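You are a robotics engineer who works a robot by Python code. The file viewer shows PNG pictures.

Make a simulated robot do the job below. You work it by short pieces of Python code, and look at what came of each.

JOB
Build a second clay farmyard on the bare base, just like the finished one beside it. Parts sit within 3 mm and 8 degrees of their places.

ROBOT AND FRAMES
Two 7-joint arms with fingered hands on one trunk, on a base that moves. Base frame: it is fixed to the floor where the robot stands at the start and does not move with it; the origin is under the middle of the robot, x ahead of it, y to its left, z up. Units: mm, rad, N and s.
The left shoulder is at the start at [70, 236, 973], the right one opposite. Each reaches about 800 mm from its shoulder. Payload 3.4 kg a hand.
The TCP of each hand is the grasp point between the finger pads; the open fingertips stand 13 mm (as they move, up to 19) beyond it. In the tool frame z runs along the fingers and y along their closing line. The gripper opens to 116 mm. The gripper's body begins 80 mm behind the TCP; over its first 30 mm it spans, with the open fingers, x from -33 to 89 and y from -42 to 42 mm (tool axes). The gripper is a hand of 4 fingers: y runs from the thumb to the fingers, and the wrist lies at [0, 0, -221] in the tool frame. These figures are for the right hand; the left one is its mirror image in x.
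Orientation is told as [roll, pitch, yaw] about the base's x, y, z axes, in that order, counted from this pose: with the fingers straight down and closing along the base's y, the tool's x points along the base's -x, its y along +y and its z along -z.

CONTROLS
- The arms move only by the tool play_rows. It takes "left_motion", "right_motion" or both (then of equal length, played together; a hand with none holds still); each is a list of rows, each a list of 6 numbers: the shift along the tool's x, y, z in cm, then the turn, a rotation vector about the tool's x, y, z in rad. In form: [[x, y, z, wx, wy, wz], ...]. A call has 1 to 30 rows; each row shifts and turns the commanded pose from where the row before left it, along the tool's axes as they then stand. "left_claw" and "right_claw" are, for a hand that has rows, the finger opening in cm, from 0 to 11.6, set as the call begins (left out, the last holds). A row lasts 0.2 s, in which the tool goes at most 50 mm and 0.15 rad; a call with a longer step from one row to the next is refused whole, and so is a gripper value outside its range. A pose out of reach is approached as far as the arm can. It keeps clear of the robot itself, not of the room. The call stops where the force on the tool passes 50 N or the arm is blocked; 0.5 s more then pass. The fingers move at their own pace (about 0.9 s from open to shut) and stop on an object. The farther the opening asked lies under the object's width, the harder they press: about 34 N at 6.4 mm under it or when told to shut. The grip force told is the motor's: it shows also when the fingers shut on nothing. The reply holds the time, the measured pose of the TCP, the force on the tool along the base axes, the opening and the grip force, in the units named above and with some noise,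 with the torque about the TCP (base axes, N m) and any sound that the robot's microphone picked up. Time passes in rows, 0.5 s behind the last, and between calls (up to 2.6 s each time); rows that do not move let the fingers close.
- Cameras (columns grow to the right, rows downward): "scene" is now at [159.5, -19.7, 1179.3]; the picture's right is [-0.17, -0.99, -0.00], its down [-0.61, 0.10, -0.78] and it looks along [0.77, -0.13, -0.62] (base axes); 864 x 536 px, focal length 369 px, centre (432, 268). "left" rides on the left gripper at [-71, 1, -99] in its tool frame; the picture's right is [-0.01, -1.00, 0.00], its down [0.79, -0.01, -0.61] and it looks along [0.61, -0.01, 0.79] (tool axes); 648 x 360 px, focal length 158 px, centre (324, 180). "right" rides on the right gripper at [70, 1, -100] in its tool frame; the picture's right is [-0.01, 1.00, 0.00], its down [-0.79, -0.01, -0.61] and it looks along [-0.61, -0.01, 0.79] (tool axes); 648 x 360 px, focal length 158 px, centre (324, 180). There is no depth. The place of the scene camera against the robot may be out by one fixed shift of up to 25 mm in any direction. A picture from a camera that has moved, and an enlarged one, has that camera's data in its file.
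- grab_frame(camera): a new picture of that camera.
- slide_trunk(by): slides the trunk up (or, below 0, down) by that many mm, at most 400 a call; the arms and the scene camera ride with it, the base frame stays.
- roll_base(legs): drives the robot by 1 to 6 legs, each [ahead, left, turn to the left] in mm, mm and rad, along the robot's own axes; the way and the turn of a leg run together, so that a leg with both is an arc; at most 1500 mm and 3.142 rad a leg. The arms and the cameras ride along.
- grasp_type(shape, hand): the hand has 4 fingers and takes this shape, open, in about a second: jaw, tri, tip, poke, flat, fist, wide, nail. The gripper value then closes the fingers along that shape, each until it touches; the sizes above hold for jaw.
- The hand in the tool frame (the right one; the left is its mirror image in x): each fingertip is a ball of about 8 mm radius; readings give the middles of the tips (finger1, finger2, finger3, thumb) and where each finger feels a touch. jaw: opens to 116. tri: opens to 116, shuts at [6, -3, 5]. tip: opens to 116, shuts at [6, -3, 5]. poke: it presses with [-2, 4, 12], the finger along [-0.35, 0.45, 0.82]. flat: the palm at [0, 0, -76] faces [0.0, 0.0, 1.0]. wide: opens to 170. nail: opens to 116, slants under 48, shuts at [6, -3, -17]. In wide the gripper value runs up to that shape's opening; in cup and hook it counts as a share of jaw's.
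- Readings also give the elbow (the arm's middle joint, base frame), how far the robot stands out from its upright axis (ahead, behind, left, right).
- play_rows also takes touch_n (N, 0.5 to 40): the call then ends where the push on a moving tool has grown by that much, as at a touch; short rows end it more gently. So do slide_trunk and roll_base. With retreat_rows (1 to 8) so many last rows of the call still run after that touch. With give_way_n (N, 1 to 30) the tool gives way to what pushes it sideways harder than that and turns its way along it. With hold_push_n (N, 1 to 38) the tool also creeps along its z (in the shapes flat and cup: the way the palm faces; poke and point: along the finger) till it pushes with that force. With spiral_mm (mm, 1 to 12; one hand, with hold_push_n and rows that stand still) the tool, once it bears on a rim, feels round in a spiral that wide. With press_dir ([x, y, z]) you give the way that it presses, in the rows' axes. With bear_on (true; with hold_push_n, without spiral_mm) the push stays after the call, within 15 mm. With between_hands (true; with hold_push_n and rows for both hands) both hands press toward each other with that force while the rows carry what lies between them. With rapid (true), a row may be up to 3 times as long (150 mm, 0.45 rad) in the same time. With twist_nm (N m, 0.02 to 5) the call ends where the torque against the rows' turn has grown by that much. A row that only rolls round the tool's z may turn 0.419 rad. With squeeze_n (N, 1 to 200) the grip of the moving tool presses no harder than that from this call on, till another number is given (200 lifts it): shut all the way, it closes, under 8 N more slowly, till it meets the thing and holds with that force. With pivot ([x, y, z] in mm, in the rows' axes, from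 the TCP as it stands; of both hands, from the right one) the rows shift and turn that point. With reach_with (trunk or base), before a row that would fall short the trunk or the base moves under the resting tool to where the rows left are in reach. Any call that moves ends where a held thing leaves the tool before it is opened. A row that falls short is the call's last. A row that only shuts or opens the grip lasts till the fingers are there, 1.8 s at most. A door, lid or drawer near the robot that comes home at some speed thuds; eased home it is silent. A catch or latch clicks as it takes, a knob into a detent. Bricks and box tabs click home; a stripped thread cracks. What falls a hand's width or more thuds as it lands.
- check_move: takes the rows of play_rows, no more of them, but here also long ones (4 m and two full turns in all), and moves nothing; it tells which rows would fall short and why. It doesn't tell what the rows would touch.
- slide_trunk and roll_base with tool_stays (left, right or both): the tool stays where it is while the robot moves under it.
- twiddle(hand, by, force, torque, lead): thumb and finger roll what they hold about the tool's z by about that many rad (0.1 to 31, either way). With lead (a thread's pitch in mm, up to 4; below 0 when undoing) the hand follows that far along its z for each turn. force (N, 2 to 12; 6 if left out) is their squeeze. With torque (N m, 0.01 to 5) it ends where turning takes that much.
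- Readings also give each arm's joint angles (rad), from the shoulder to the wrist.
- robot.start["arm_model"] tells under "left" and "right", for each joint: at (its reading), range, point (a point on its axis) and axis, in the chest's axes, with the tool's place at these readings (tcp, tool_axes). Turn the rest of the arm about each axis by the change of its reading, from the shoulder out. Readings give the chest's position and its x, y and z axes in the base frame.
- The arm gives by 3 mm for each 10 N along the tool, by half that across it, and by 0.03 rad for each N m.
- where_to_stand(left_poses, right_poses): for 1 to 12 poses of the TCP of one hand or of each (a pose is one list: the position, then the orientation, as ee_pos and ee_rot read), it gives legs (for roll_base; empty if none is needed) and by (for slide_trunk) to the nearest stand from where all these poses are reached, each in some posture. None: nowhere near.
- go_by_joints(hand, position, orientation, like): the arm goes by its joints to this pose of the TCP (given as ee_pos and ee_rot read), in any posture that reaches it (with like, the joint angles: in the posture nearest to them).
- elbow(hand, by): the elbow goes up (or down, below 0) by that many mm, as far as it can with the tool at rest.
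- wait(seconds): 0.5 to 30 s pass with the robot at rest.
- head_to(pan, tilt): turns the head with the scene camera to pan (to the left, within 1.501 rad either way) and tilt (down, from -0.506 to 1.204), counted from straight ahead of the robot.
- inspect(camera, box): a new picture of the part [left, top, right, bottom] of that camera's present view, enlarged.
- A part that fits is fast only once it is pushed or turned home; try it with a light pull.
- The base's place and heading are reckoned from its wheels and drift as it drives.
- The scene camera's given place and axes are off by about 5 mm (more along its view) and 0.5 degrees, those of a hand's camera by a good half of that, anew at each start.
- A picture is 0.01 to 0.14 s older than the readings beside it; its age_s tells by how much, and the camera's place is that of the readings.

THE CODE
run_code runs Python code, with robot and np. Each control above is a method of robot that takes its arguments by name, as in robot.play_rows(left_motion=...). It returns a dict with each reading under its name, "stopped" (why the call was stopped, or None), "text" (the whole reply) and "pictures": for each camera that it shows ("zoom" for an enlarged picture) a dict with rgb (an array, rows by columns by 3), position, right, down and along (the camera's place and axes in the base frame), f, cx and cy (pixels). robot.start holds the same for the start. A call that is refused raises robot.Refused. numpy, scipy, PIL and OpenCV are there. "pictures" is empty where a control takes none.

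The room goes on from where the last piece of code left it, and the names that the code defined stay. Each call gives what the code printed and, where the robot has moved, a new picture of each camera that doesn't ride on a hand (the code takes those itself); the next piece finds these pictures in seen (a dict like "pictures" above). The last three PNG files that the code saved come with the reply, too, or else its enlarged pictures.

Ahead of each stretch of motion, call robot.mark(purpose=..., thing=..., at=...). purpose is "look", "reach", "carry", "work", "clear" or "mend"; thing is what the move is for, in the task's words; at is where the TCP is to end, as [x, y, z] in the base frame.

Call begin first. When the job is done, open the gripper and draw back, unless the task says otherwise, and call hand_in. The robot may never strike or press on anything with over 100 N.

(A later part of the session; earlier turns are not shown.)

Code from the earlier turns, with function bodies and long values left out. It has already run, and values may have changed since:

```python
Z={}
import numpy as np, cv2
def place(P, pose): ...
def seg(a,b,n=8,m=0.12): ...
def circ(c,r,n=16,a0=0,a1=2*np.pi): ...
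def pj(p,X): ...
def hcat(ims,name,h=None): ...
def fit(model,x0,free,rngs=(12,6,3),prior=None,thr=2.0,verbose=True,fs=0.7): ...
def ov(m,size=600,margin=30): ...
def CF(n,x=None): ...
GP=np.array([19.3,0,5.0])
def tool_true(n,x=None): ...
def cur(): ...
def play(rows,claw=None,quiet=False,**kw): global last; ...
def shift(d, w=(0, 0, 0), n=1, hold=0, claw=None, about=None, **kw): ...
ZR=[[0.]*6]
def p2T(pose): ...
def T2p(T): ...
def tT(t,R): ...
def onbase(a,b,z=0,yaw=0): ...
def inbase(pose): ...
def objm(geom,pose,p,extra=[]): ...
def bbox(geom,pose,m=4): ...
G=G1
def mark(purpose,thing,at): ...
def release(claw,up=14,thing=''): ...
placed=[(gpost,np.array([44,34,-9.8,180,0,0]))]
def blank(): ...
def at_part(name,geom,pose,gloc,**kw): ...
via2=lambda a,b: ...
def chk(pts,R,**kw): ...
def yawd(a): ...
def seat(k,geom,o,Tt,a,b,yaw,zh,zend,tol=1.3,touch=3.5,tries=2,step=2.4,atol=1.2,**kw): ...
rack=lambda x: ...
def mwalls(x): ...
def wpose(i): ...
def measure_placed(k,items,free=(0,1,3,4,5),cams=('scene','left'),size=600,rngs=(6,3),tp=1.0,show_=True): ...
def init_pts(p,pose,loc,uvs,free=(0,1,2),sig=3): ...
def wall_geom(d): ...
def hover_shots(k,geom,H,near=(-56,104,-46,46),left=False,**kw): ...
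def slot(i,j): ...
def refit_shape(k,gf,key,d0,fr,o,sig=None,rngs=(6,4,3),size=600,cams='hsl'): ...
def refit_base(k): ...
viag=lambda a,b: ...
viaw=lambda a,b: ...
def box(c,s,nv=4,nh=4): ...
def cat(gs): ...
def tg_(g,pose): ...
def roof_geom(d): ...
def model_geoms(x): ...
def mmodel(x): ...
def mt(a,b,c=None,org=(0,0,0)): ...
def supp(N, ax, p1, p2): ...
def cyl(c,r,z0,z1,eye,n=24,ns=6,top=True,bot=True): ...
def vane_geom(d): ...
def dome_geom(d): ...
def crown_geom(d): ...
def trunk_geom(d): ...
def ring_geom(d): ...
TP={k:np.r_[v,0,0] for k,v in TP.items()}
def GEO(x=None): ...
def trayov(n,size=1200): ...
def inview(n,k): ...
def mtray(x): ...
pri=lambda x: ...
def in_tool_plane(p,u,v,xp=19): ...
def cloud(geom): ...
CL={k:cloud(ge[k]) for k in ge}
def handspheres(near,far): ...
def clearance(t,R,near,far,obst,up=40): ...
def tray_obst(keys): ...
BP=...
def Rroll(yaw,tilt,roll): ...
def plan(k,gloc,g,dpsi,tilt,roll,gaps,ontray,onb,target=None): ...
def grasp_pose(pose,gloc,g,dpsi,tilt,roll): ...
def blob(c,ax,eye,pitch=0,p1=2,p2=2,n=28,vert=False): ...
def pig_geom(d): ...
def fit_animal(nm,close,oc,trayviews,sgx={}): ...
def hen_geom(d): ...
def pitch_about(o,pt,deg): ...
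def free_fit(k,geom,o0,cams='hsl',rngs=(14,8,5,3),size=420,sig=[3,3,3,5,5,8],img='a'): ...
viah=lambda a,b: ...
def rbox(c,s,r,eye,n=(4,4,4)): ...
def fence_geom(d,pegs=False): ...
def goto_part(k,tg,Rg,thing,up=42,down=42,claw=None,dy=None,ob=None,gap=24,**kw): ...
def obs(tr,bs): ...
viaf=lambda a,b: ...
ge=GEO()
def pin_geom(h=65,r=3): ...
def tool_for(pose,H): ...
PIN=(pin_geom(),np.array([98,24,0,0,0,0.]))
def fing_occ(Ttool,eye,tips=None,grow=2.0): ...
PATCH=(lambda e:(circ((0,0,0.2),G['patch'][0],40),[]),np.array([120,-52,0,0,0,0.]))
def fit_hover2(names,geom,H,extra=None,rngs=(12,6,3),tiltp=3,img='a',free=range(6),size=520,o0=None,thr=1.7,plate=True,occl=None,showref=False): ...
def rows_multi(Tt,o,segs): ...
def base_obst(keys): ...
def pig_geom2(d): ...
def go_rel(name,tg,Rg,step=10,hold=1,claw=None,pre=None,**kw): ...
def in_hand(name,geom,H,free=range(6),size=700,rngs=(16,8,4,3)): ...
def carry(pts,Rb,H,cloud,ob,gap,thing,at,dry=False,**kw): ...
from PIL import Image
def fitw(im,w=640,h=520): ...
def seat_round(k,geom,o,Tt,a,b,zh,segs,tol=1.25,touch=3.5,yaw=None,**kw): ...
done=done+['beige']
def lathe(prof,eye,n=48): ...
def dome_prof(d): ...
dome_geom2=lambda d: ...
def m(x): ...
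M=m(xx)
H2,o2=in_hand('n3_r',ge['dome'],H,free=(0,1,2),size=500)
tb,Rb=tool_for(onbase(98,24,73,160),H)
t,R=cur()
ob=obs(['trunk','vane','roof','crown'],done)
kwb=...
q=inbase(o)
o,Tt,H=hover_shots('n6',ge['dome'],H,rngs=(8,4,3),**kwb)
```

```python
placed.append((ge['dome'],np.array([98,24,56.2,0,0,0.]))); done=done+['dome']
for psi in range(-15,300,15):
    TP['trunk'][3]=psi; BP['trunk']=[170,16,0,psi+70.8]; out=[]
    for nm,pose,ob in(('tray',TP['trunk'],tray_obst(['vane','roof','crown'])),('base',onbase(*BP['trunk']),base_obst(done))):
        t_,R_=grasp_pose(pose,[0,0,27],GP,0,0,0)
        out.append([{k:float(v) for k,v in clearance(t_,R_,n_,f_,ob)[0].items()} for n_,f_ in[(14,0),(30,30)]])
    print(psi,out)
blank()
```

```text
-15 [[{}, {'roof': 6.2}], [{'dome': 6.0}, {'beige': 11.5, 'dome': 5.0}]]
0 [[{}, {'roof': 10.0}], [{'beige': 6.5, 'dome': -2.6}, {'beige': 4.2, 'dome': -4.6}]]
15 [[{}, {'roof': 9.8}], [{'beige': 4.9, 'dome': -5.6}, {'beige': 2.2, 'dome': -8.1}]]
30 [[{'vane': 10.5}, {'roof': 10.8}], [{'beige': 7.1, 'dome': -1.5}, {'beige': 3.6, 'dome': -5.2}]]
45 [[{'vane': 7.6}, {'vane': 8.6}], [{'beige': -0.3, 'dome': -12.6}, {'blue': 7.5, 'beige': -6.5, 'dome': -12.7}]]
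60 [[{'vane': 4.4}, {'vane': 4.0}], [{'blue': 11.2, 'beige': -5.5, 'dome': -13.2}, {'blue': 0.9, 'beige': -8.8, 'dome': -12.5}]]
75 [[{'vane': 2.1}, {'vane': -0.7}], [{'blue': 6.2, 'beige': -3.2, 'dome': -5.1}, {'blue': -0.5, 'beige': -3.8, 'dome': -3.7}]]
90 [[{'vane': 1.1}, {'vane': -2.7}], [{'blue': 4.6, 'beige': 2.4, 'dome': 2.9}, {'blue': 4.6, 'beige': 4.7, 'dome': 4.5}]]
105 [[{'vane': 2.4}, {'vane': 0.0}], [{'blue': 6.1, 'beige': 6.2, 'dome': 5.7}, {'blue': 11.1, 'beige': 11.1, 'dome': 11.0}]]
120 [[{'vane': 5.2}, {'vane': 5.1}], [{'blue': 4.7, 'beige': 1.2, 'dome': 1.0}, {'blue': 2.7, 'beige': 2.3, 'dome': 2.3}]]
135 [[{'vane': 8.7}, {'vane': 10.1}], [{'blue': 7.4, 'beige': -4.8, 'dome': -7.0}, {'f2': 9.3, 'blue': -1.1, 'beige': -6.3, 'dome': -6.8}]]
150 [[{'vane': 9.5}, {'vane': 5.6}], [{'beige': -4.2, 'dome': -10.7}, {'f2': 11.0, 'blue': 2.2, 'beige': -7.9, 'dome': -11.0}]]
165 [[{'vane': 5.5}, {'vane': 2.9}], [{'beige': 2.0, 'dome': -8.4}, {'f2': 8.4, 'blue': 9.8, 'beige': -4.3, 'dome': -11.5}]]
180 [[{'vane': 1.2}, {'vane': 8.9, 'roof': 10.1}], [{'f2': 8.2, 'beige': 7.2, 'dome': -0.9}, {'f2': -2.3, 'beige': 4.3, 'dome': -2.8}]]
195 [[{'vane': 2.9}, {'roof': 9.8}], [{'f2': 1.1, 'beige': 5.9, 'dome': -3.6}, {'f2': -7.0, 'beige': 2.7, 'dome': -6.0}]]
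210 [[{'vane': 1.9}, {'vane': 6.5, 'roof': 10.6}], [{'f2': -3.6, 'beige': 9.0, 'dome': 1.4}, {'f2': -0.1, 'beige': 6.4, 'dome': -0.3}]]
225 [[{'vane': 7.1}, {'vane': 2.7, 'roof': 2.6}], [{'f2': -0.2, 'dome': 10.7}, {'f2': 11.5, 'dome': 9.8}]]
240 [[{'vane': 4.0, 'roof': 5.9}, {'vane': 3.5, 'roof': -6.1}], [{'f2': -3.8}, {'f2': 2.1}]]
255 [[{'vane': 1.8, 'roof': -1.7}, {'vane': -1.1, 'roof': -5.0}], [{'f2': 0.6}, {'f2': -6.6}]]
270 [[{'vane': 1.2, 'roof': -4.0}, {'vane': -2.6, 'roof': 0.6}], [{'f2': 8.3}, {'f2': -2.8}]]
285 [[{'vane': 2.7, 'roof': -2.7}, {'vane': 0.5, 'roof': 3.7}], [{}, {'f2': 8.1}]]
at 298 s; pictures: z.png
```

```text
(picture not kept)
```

```python
for tilt in(12,20):
    for psi,pb in[(0,85),(20,95),(35,103),(125,110),(135,120),(145,130),(155,140)]:
        TP['trunk'][3]=psi; BP['trunk']=[170,16,0,pb+70.8]; out=[]
        for nm,pose,ob in(('tray',TP['trunk'],tray_obst(['vane','roof','crown'])),('base',onbase(*BP['trunk']),base_obst(done))):
            t_,R_=grasp_pose(pose,[0,0,27],GP,0,tilt,0)
            out.append([{k:float(v) for k,v in clearance(t_,R_,n_,f_,ob)[0].items()} for n_,f_ in[(14,0),(30,30)]])
        print(tilt,psi,out[0],'|',pb,out[1])
P=bbox(ge['trunk'],TP['trunk'])
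ims=[]
for n in ['A_tray','C_tray','D_tray','D_tips','E_tips']:
    p=CF(n); uv=pj(p,np.r_[P,bbox(ge['vane'],TP['vane'])]); x0,y0=np.maximum(uv.min(0)-40,0).astype(int); x1,y1=(uv.max(0)+40).astype(int); im=Z[n]['rgb'][y0:y1,x0:x1]
    if im.size: ims.append(fitw(im,400,420))
Image.fromarray(np.hstack(ims)).save('a.png')
```

```text
12 0 [{}, {'roof': 10.5}] | 85 [{'blue': 7.8, 'beige': 5.1, 'dome': 5.3}, {'blue': 5.4, 'beige': 2.7, 'dome': 3.1}]
12 20 [{}, {'roof': 9.9}] | 95 [{'blue': 8.0, 'beige': 6.0, 'dome': 5.7}, {'blue': 10.1, 'beige': 8.1, 'dome': 8.3}]
12 35 [{'vane': 9.6}, {'vane': 11.3, 'roof': 11.2}] | 103 [{'blue': 9.3, 'beige': 7.1, 'dome': 7.1}, {}]
12 125 [{'vane': 6.3}, {'vane': 6.9}] | 110 [{'blue': 7.7, 'beige': 5.8, 'dome': 5.9}, {'blue': 10.6, 'beige': 8.6, 'dome': 8.4}]
12 135 [{'vane': 8.7}, {'vane': 10.2}] | 120 [{'blue': 8.1, 'beige': 5.4, 'dome': 5.3}, {'f2': 10.7, 'blue': 5.7, 'beige': 3.3, 'dome': 3.3}]
12 145 [{'vane': 11.1}, {}] | 130 [{'blue': 10.2, 'beige': 3.5, 'dome': 3.2}, {'f2': 9.2, 'blue': 2.9, 'beige': 0.3, 'dome': 0.0}]
12 155 [{'vane': 12.0}, {'vane': 10.3}] | 140 [{'beige': 2.4, 'dome': -0.2}, {'f2': 9.7, 'blue': 3.4, 'beige': -3.1, 'dome': -3.3}]
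20 0 [{}, {'roof': 10.8}] | 85 [{'blue': 11.7, 'beige': 7.3, 'dome': 7.4}, {'blue': 9.7, 'beige': 4.2, 'dome': 4.6}]
20 20 [{}, {'roof': 9.6}] | 95 [{'blue': 12.0, 'beige': 7.4, 'dome': 7.1}, {'beige': 9.5, 'dome': 9.7}]
20 35 [{'vane': 9.6}, {'vane': 11.3, 'roof': 11.0}] | 103 [{'beige': 8.5, 'dome': 8.5}, {}]
20 125 [{'vane': 6.4}, {'vane': 6.9}] | 110 [{'blue': 11.7, 'beige': 7.3, 'dome': 7.4}, {'f2': 11.4, 'beige': 9.9, 'dome': 9.7}]
20 135 [{'vane': 8.7}, {'vane': 10.2}] | 120 [{'blue': 12.0, 'beige': 7.3, 'dome': 7.1}, {'f2': 9.6, 'blue': 9.9, 'beige': 4.7, 'dome': 4.8}]
20 145 [{'vane': 11.2}, {}] | 130 [{'beige': 7.1, 'dome': 7.1}, {'f2': 8.8, 'blue': 7.5, 'beige': 1.8, 'dome': 1.7}]
20 155 [{}, {}] | 140 [{'beige': 6.9, 'dome': 5.2}, {'f2': 9.9, 'blue': 7.7, 'beige': 0.4, 'dome': 0.0}]
at 298 s; pictures: a.png
```

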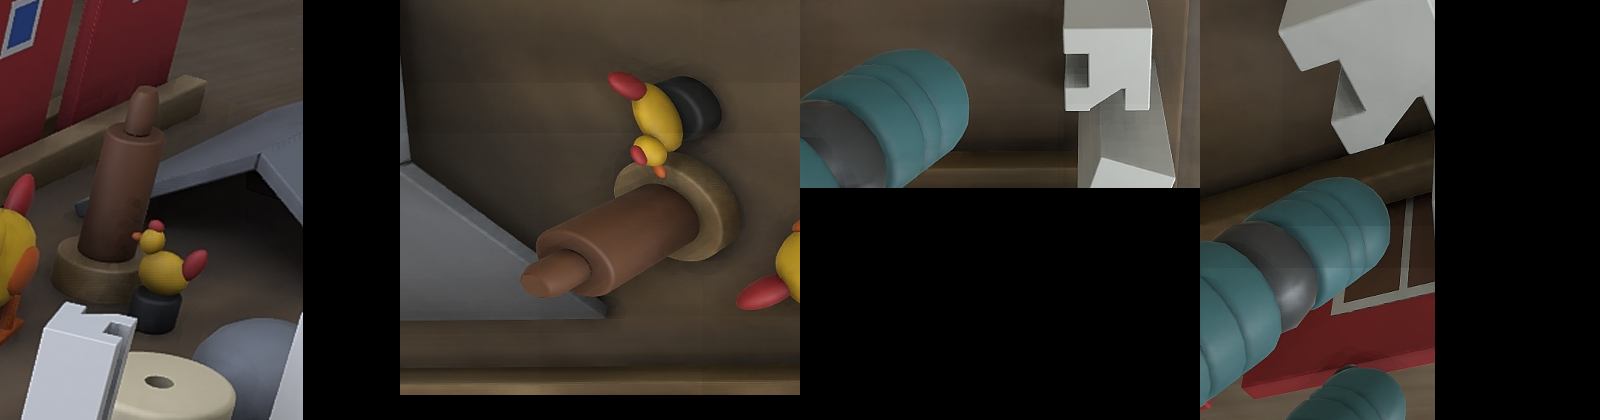

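```python
TP['trunk'][3]=146; BP['trunk']=[170,16,0,103+70.8]; gl=[0,0,28]
tg,Rg=grasp_pose(TP['trunk'],gl,GP,0,15,0)
ob=obs(['trunk','vane','roof','crown'],done)
t,R=cur(); print(chk([t+[0,0,34],tg+[0,0,66],tg],Rg,rad=[16,22],rot=(0.12,0.8),wmax=0.145))
r=release(32,up=34,thing='silo dome')
r=goto_part('trunk',tg,Rg,'tree trunk',up=36,down=66,claw=32,gap=32,ob=ob,rad=[16,22],rot=(0.12,0.8))
e,H,o=at_part('o1_r',ge['trunk'],TP['trunk'],gl,free=(0,1,2),size=600)
ims=measure_placed('o1',[12,14,15],free=(0,1,2),tp=1.0); hcat(ims,'b')
```

```text
(14, 'every row is in reach')
least room {'beige': 12.0, 'dome': 2.9, 't_trunk': 7.7}
t 302.8 stop: None | pos [928.3, -496.6, 820.7] rpy [  0.06 -14.84 145.76] F [-0.2, 0.2, 0.5] T [-0.02, 0.01, 0.0] gap 32.2 grip 0.0
   q [-0.894, 0.789, 1.382, 1.121, -1.916, 1.798, -0.642] elbow [672.3, -598.6, 1032.3] chest z 1142.5
    right_mean force: [0.22, -0.15, 0.15]
    right_fingertips: [[18.4, 24.0, 4.3], [-19.1, 24.3, 4.8], [-19.0, -24.5, 5.1], [19.3, -24.8, 4.2]]
    right joints allow a turn about the tool's z of: [3.665, -2.269]
   cam-tcp [ 928.43 -495.45  820.54] [  0.08 -14.89 145.75]
fit: ['44/56 0.42']
moved by [ 2.02 -0.35  0.56  0.    0.    0.  ] sd [0.12 0.09 0.17]
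grasp point in tool [25.22 -4.97  5.26]
fit: ['42/45 0.07', '40/48 0.32']
fit: ['95/105 0.28', '91/97 0.26']
12 [ 98.54  23.91  -0.08 180.     0.     0.  ]
14 [ 98.14  24.73  28.27 180.     0.     0.  ]
15 [97.98 24.13 56.27  0.    0.    0.  ]
noise [array([ 0.09,  0.01, -0.23,  0.09, -0.09,  0.05]), array([ 0.57, -0.14,  0.81,  0.51, -0.69,  0.33])]
at 303 s; pictures: scene, a.png, b.png
```

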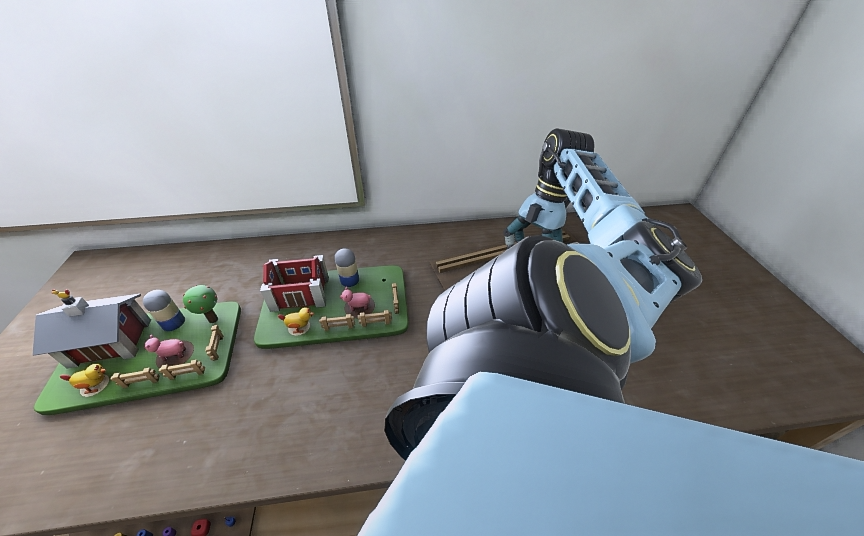

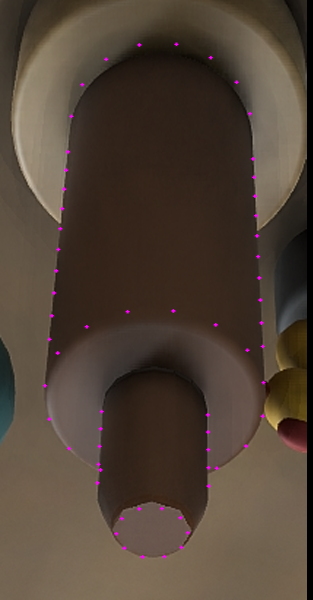

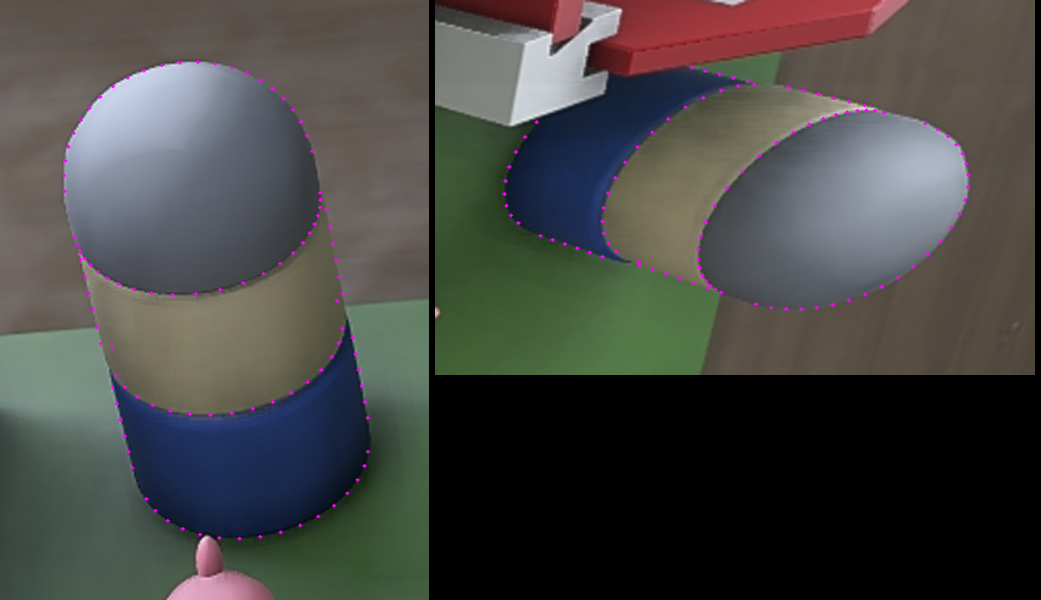

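```python
def trunk_geom2(d):
    r,h,b,rp,hp,rt,hb,tl=d[:8]
    def g(e):
        e=np.array(e,float); a0=np.arctan2(e[1],e[0])
        S,F=cyl((0,0),r,b,h-b,e,n=16,ns=10,top=False,bot=False)
        el=np.arctan2(e[2]-h,np.hypot(e[0],e[1])); k=np.sin(el); c=np.cos(el); el0=np.arctan2(e[2],np.hypot(e[0],e[1])); k0=np.sin(el0); c0=np.cos(el0)
        far=circ((0,0,h-b+b*c),r-b+b*k,12,a0+np.pi/2+.15,a0+1.5*np.pi-.15); near=circ((0,0,b-b*c0),r-b+b*k0,10,a0-np.pi/2+.3,a0+np.pi/2-.3)
        body=(np.r_[S,far,near],[f*[.9,.9,1] for f in F])
        return cat([body,cyl((0,0),rp,h+1,h+hp-tl,e,ns=5,top=False,bot=False),(circ((0,0,h+hp),rt,10),[]),cyl((0,0),rp,-hb+tl,0,e,ns=4,top=False,bot=False)])
    return g
tvs=['A_tray','C_tray']
flo=[np.array([[600,-200,780.2],[1200,-200,780.2],[1200,-900,780.2],[600,-900,780.2]])]
def m(x):
    g=trunk_geom2(x['d']); out=[]
    for n in ['A_model','C_model','l7_m']:
        p=CF(n); cr=objm(ge['crown'],T2p(p2T(G['mp'])@p2T(np.array([170,16,36.5,0,0,0.]))),p)
        out.append(objm(g,T2p(p2T(G['mp'])@p2T(np.array([170,16,0,0,0,0.]))),p,cr[2]()+[place([[-60,-115,-.2],[210,-115,-.2],[210,50,-.2],[-60,50,-.2]],G['mp'])]))
    for i,n in enumerate(tvs): out.append(objm(g,x['ot']+np.r_[x['e%d'%i],0,0,0],CF(n),flo))
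    return out+[objm(g,x['oc'],CF('o1_r'),flo)]
d0=np.array([8.5,38,1.5,4,14,2.6,10,3]); x0=dict(d=d0,ot=TP['trunk'].copy(),oc=o.copy(),e0=np.zeros(3),e1=np.zeros(3))
xx=fit(m,x0,dict(d=[0,1,2,3,4,5],ot=[0,1,2],oc=[0,1,2,4,5],e0=None,e1=None),rngs=(14,8,5,3),prior=lambda x:np.r_[(x['d']-d0)/1.0,x['e0']/0.5,x['e1']/0.5,(x['oc'][2]-780.4)/2,x['oc'][4:]/1.0])
print(xx['d'],xx['ot'],xx['oc'],xx['e0'],xx['e1']); M=m(xx); hcat([ov(M[i],700,12) for i in(0,3,4,5)],'a')
t,R=tool_true('o1_r'); print(R.T@(place(gl,xx['oc'])-t))
```

```text
fit: ['28/28 0.57', '25/28 0.37', '26/26 0.21', '37/45 0.12', '0/0 0.00', '46/57 0.11']
[ 8.44 38.5   0.83  3.95 13.08  2.72 10.    3.  ] [ 946.74 -502.99  780.8   146.      0.      0.  ] [ 950.07 -504.16  780.71  146.      0.02    0.29] [ 0. -0. -0.] [0. 0. 0.]
Traceback (most recent call last):
  File "code165", line 22, in <module>
    print(xx['d'],xx['ot'],xx['oc'],xx['e0'],xx['e1']); M=m(xx); hcat([ov(M[i],700,12) for i in(0,3,4,5)],'a')
                                                                       ~~^^^^^^^^^^^^^
cv2.error: OpenCV(4.12.0) /io/opencv/modules/imgproc/src/resize.cpp:4208: error: (-215:Assertion failed) !ssize.empty() in function 'resize'
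at 303 s; pictures: none, as the robot has not moved
```

```python
hcat([ov(M[i],700,12) for i in(0,3,5)],'a')
t,R=tool_true('o1_r'); e=R.T@(place(gl,xx['oc'])-t); print(e)
tt={k:float(v) for k,v in clearance(*tool_true('o1_r'),32,32,obs(['vane','roof'],[]),up=0)[0].items()}; print(tt)
```

```text
[24.93 -4.99  5.61]
{}
at 303 s; pictures: a.png
```

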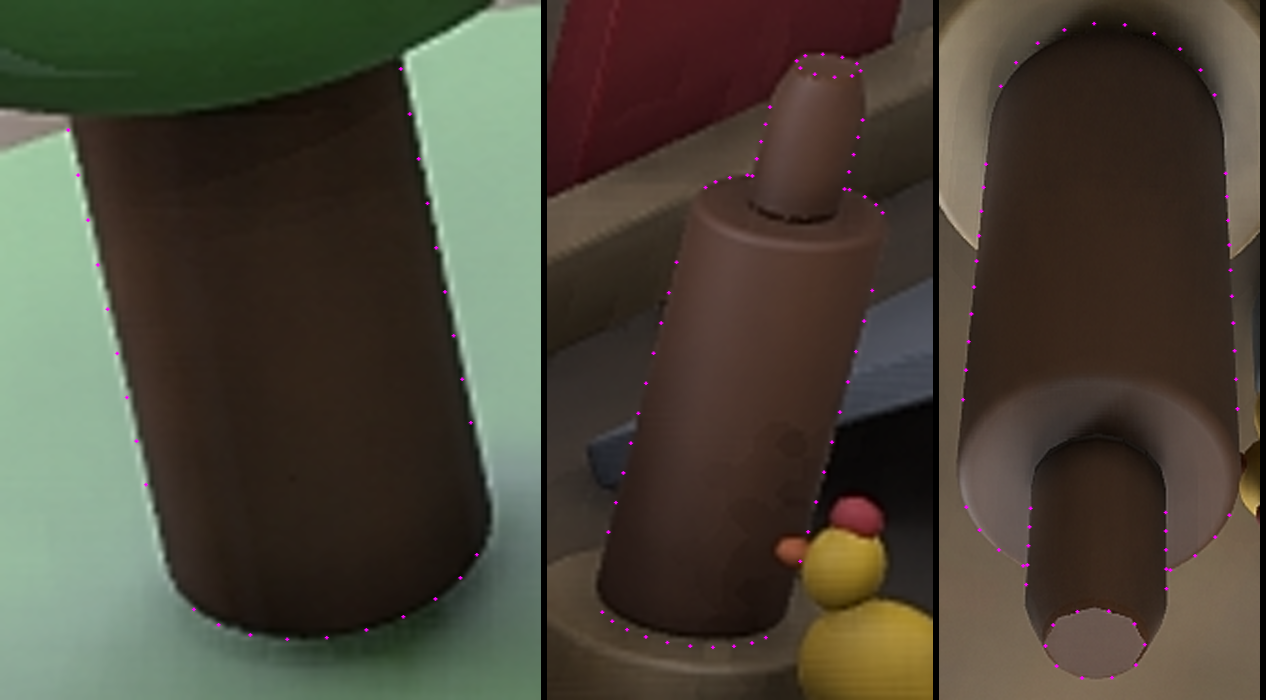

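```python
d=xx['d'].copy(); d[1]=37.0; G['trunk2']=d; ge['trunk']=trunk_geom2(d); o=xx['oc']+[0,0,1.5,0,0,0]; gl=[0,0,27]
t,R=tool_true('o1_r'); e=R.T@(place(gl,o)-t); H=np.linalg.inv(tT(t,R))@p2T(o); dd=(e-np.array(GP))*0.85; H[:3,3]-=dd
t,R=cur(); r=shift(R@dd,n=2)
e,H,o=at_part('o2_r',ge['trunk'],T2p(tT(*cur())@H),gl,free=(0,1,2),rngs=(24,12,6,3),size=600,occ=flo)
```

```text
t 303.6 stop: None | pos [936.2, -492.8, 819.0] rpy [  0.06 -14.95 145.76] F [-0.1, -0.2, -0.3] T [0.01, -0.01, 0.02] gap 32.2 grip 0.1
   q [-0.883, 0.826, 1.367, 1.058, -1.915, 1.784, -0.663] elbow [683.7, -588.2, 1033.0] chest z 1142.5
    right_fingertips: [[18.4, 24.0, 4.3], [-19.1, 24.3, 4.8], [-19.0, -24.5, 5.1], [19.3, -24.8, 4.2]]
    right joints allow a turn about the tool's z of: [3.84, -2.269]
   cam-tcp [ 935.99 -492.45  817.79] [ -0.03 -14.98 145.68]
fit: ['48/55 0.39']
moved by [-1.22 -1.72  1.12  0.    0.    0.  ] sd [0.15 0.1  0.17]
grasp point in tool [19.8   1.36  3.95]
at 304 s; pictures: scene, a.png
```

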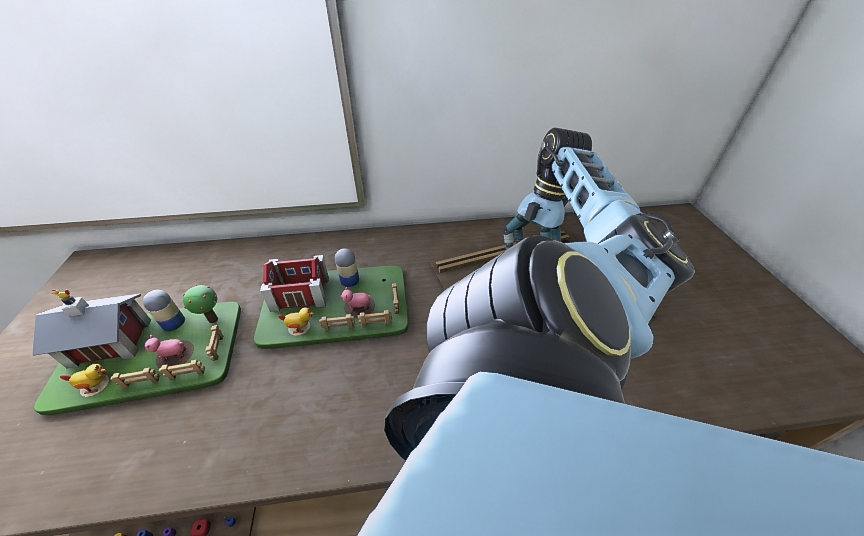

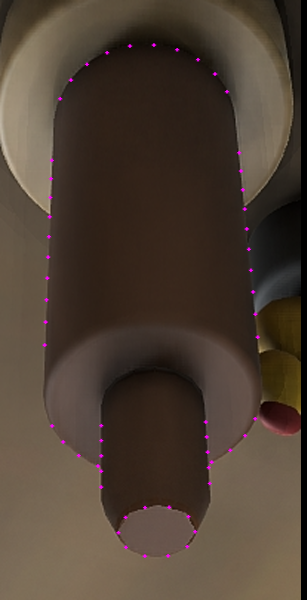

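```python
r=play(ZR*2,claw=0,squeeze_n=12)
H2,o2=in_hand('o3_r',ge['trunk'],H,free=(0,1,2,4,5),size=600); print(o2,(H2@np.r_[gl,1])[:3])
```

```text
t 305.2 stop: None | pos [936.2, -493.0, 819.2] rpy [  0.06 -14.84 145.76] F [-0.2, 0.2, -0.2] T [-0.02, 0.0, 0.01] gap 8.0 grip 11.5
   q [-0.885, 0.826, 1.368, 1.059, -1.916, 1.784, -0.661] elbow [682.2, -589.8, 1034.8] chest z 1142.5
    right_mean force: [0.08, 0.06, -0.02]
    right_fingertips: [[19.2, 14.8, 4.6], [-18.7, 7.5, 4.6], [-19.0, -6.9, 4.6], [18.2, -16.0, 4.8]]
    right_touch: [[17.3, 8.6, 4.8], -, -, [18.0, -9.1, 4.9]]
    right joints allow a turn about the tool's z of: [3.84, -2.269]
   cam-tcp [ 936.01 -492.58  817.95] [ -0.04 -14.89 145.67]
fit: ['13/22 0.74']
moved by [ 2.17  0.08  0.49  0.   -2.77  0.2 ] sd [0.26 0.17 0.55 0.15 0.44]
[ 952.51 -503.87  782.53  145.9    -2.86    0.48] [21.28  1.37  3.09]
at 305 s; pictures: scene, a.png
```

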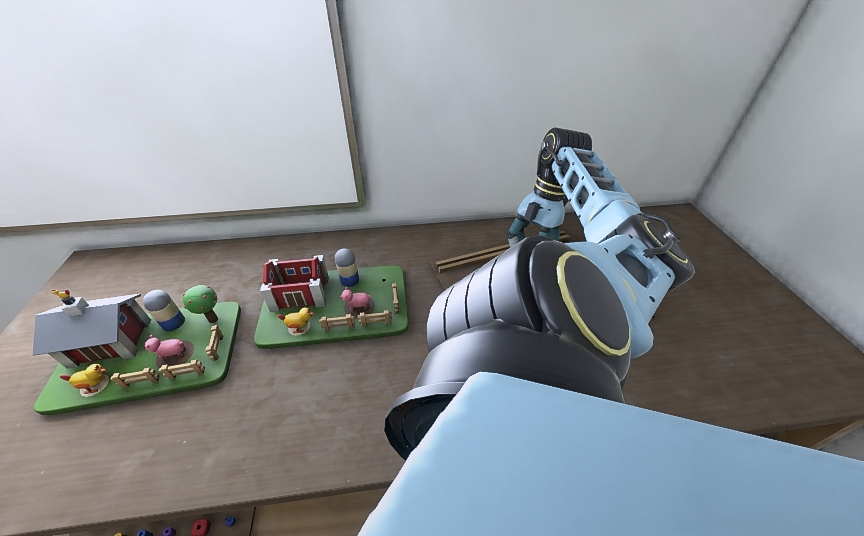

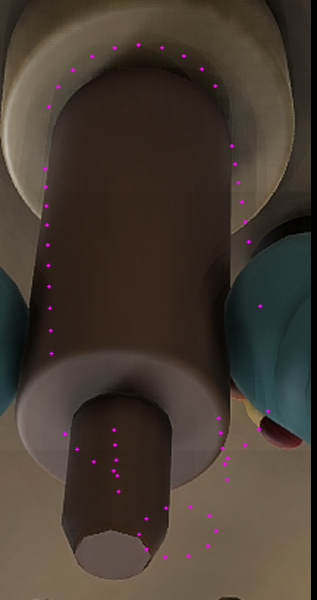

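```python
Tt=tT(*tool_true('o3_r')); p=CF('o3_r'); best=[]
for rx in(-4,4):
    o0=T2p(Tt@H); o0[4]=rx; m=lambda x:[objm(ge['trunk'],x['o'],p,flo)]
    x=fit(m,dict(o=o0),dict(o=[0,1,2,4,5]),rngs=(30,16,8,4,3),prior=lambda x:np.r_[(x['o'][:3]-o0[:3])/2,(x['o'][4:]-o0[4:])/4]); print(x['o']); best.append(x)
hcat([ov(m(x)[0],600) for x in best],'a')
```

```text
fit: ['11/20 0.75']
[ 952.07 -503.51  784.74  145.9    -1.7     3.93]
fit: ['41/44 0.25']
[ 950.21 -503.02  781.99  145.9     3.1     1.37]
at 305 s; pictures: a.png
```

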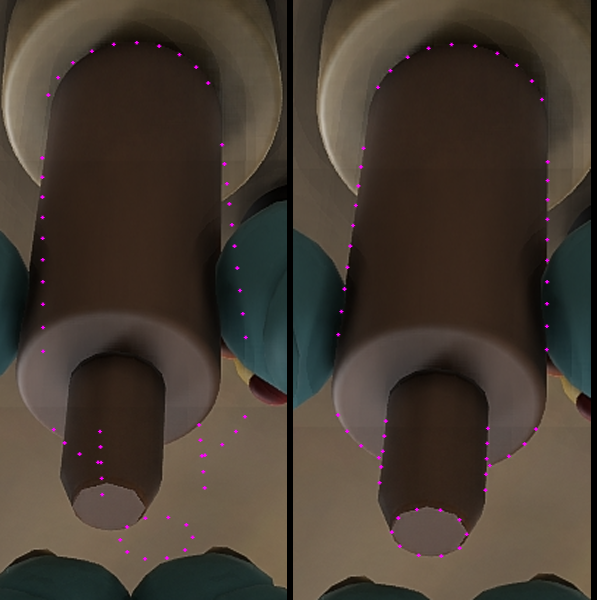

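```python
H=np.linalg.inv(Tt)@p2T(best[1]['o']); print((H@np.r_[gl,1])[:3])
tb,Rb=tool_for(onbase(170,16,19,173.8),H); t,R=cur()
ob=obs(['vane','roof','crown'],done)
r=carry([t+[0,0,52],tb+[0,0,38],tb],Rb,H,CL['trunk'],ob,(14,0),'tree trunk',tool_for(onbase(170,16,0,173.8),H)[0],rad=[24,24],rot=(0.16,0.85),vmax=36)
kwb=dict(near=(60,210,-112,50),extra=[PATCH,placed[12],placed[13],placed[14],placed[15]],left=True,free=(0,1,2,4,5),occl=placed,tiltp=3)
o,Tt,H=hover_shots('o4',ge['trunk'],H,rngs=(24,12,6,3),showref=True,**kwb)
```

```text
[18.71 -0.84  4.35]
hand room {'beige': 8.4, 'dome': 7.8} part room {'t_vane': 11.6} (14, 'every row is in reach')
t 309.0 stop: None | pos [841.6, -193.8, 829.8] rpy [ -3.09 -16.27 103.88] F [-0.5, -0.5, 0.6] T [0.01, 0.0, 0.03] gap 8.7 grip 12.3
   q [-0.531, 0.925, 0.782, 1.669, -1.981, 1.487, 0.92] elbow [693.4, -523.8, 1003.2] chest z 1143.6
    right_mean force: [0.17, 0.17, -0.47]
    right_fingertips: [[19.6, 13.3, 3.9], [-18.9, 4.7, 4.2], [-19.4, -4.5, 3.2], [19.0, -14.0, 4.3]]
    right_touch: [[17.8, 8.0, 5.0], -, -, [18.0, -9.2, 3.7]]
    right joints allow a turn about the tool's z of: [2.618, -4.014]
   cam-tcp [ 842.6  -192.94  829.66] [ -3.02 -16.25 103.87]
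fit: ['14/20 0.45', '54/75 0.54', '42/44 0.09', '229/262 0.29', '43/48 0.25', '198/250 0.34']
fit: ['34/45 0.35', '8/17 1.03', '9/13 0.25']
noise [-0.5   0.23  0.92  0.26  0.17 -0.61] [ 0.01 -0.02 -0.26  0.07  0.    0.02] [ 0.63 -0.21  1.22  0.7  -0.63  0.4 ] sd [0.05 0.1  0.16 0.09 0.18]
expected [169.5   17.24  18.39 174.05   0.21   0.02]
part on base [168.99  17.74  17.96 174.05  -1.66   0.71]
at 309 s; pictures: scene, b.png, a.png
```

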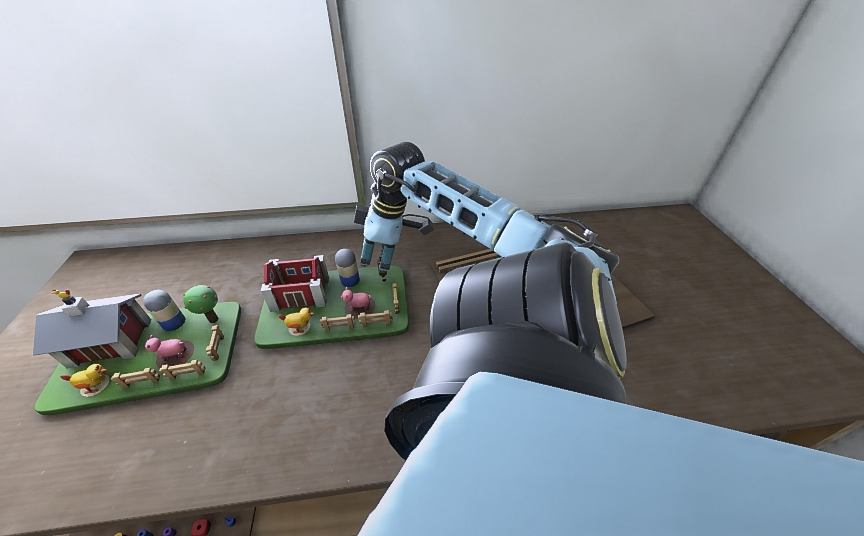

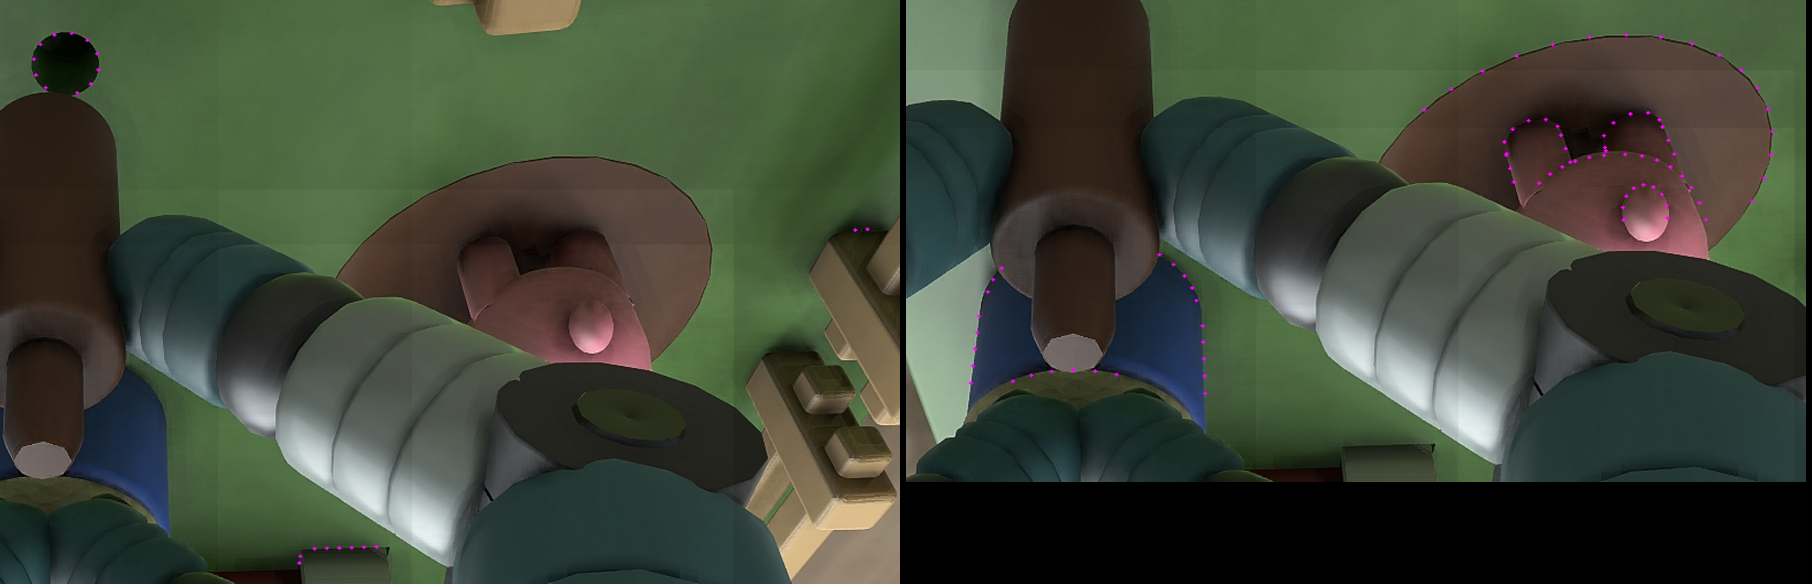

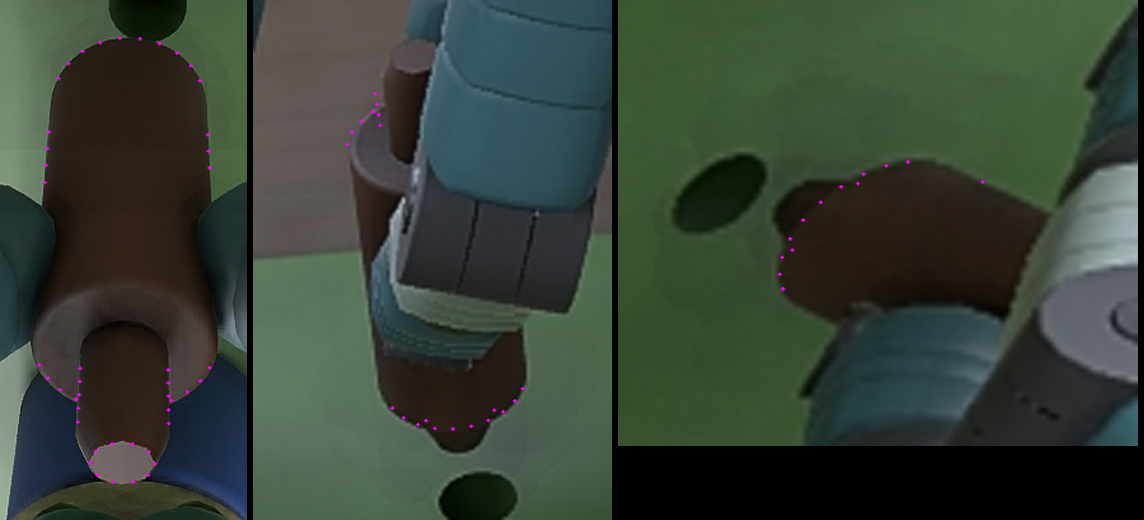

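```python
def trunk_geom3(d):
    r,h,b,rp,hp,rt,hb,tl=d[:8]; g2=trunk_geom2(d)
    def g(e):
        e=np.array(e,float); a0=np.arctan2(e[1],e[0]); S,F=g2(e)
        tip=circ((0,0,-hb),rt,8,a0-np.pi/2+.2,a0+np.pi/2-.2)
        body=cyl((0,0),r*.97,0,h,e,n=16,ns=2)[1]
        side=np.concatenate([seg(np.array([np.cos(a0+s)*rp,np.sin(a0+s)*rp,-hb+tl]),np.array([np.cos(a0+s)*rt,np.sin(a0+s)*rt,-hb]),2,0.25) for s in(-np.pi/2,np.pi/2)])
        return np.r_[S,tip,side],list(F)+[f for f in body]
    return g
ns=['o4_h','o4_s','o4_l']; Tt0=tT(*tool_true(ns[0])); FO={n:fing_occ(Tt0,CF(n)['position'],grow=-1.0) for n in ns}
m=lambda x:[objm(trunk_geom3(x['d']),x['o'],CF(n),FO[n]) for n in ns]
d0=G['trunk2'].copy(); xx=fit(m,dict(d=d0,o=o),dict(d=[0,1,4,6],o=[0,1,2,4,5]),rngs=(12,8,5,3),thr=1.5,prior=lambda x:(x['d']-d0)/0.7)
print(xx['d'],inbase(xx['o'])); hcat([ov(q,620) for q in m(xx)],'a')
```

```text
fit: ['46/50 0.20', '28/35 0.37', '23/24 0.28']
[ 8.49 37.86  0.83  3.95 13.16  2.72  9.34  3.  ] [168.81  17.76  17.93 174.05  -1.67  -0.71]
at 309 s; pictures: a.png
```

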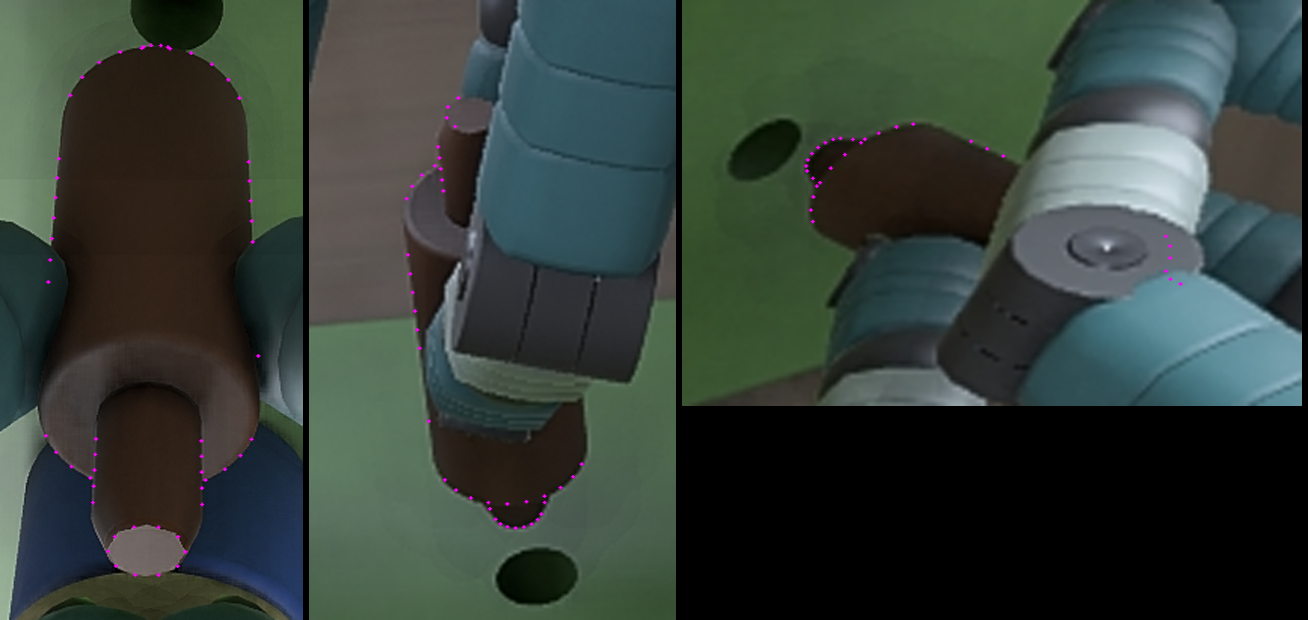

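```python
G['trunk2']=xx['d']; ge['trunk']=trunk_geom3(xx['d']); o=xx['o']; Tt=Tt0
fing_occ.__defaults__=(None,-0.5)
o,Tt,H=seat_round('o5',ge['trunk'],o,Tt,170,16,13.5,[(-5,2.0)],**kwb)
```

```text
fit: ['13/17 0.41', '54/79 0.54', '38/40 0.09', '221/257 0.31', '42/45 0.26', '192/249 0.32']
fit: ['46/50 0.21', '21/27 0.40', '25/25 0.27']
noise [-0.65 -0.9  -0.77  0.5  -0.1   0.47] [ 0.08 -0.01 -0.4   0.09 -0.09  0.05] [ 0.66 -0.14  1.32  0.75 -0.56  0.39] sd [0.04 0.07 0.1  0.07 0.13]
expected [169.9   15.51  12.68 174.12  -0.02   0.25]
part on base [169.84  15.55  12.52 174.12  -0.06   0.41]
10 rows
t 312.8 stop: stopped in row 10 (right hand): the force on the tool changed by as much as was asked; the commanded pose now lies on the row's line, as far along as the tool got | pos [842.1, -195.3, 813.0] rpy [ -1.38 -15.81 103.3 ] F [0.5, 0.9, 0.9] T [-0.01, -0.02, -0.01] gap 8.6 grip 12.4
   q [-0.517, 0.927, 0.738, 1.616, -1.965, 1.466, 0.897] elbow [695.3, -518.6, 1003.8] chest z 1143.6
    right_fingertips: [[19.6, 13.3, 3.9], [-18.9, 4.7, 4.2], [-19.4, -4.5, 3.2], [18.2, -13.2, 4.2]]
    right_touch: [[18.0, 8.7, 4.8], -, -, [17.5, -9.4, 3.5]]
    right joints allow a turn about the tool's z of: [2.618, -3.84]
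    heard: snap
    stopped in row 10 (right hand): the force on the tool changed by as much as was asked; the commanded pose now lies on the row's line, as far along as the tool got
   cam-tcp [ 843.16 -194.17  809.78] [ -1.25 -15.8  103.41]
fit: ['7/8 0.23', '24/35 0.63', '31/33 0.13', '205/243 0.33', '30/38 0.30', '196/247 0.30']
fit: ['42/44 0.19', '22/24 0.13', '12/12 0.16']
noise [ 0.4   1.49 -0.87  0.17  0.03 -0.23] [ 0.01  0.03 -0.14  0.08 -0.03 -0.09] [ 0.57 -0.33  1.51  0.6  -0.48  0.48] sd [0.05 0.08 0.09 0.08 0.13]
expected [170.83  15.79   0.04 174.06   0.01  -0.1 ]
part on base [170.04  15.97   0.44 174.06   0.05  -1.28]
at 313 s; pictures: scene, a.png
```

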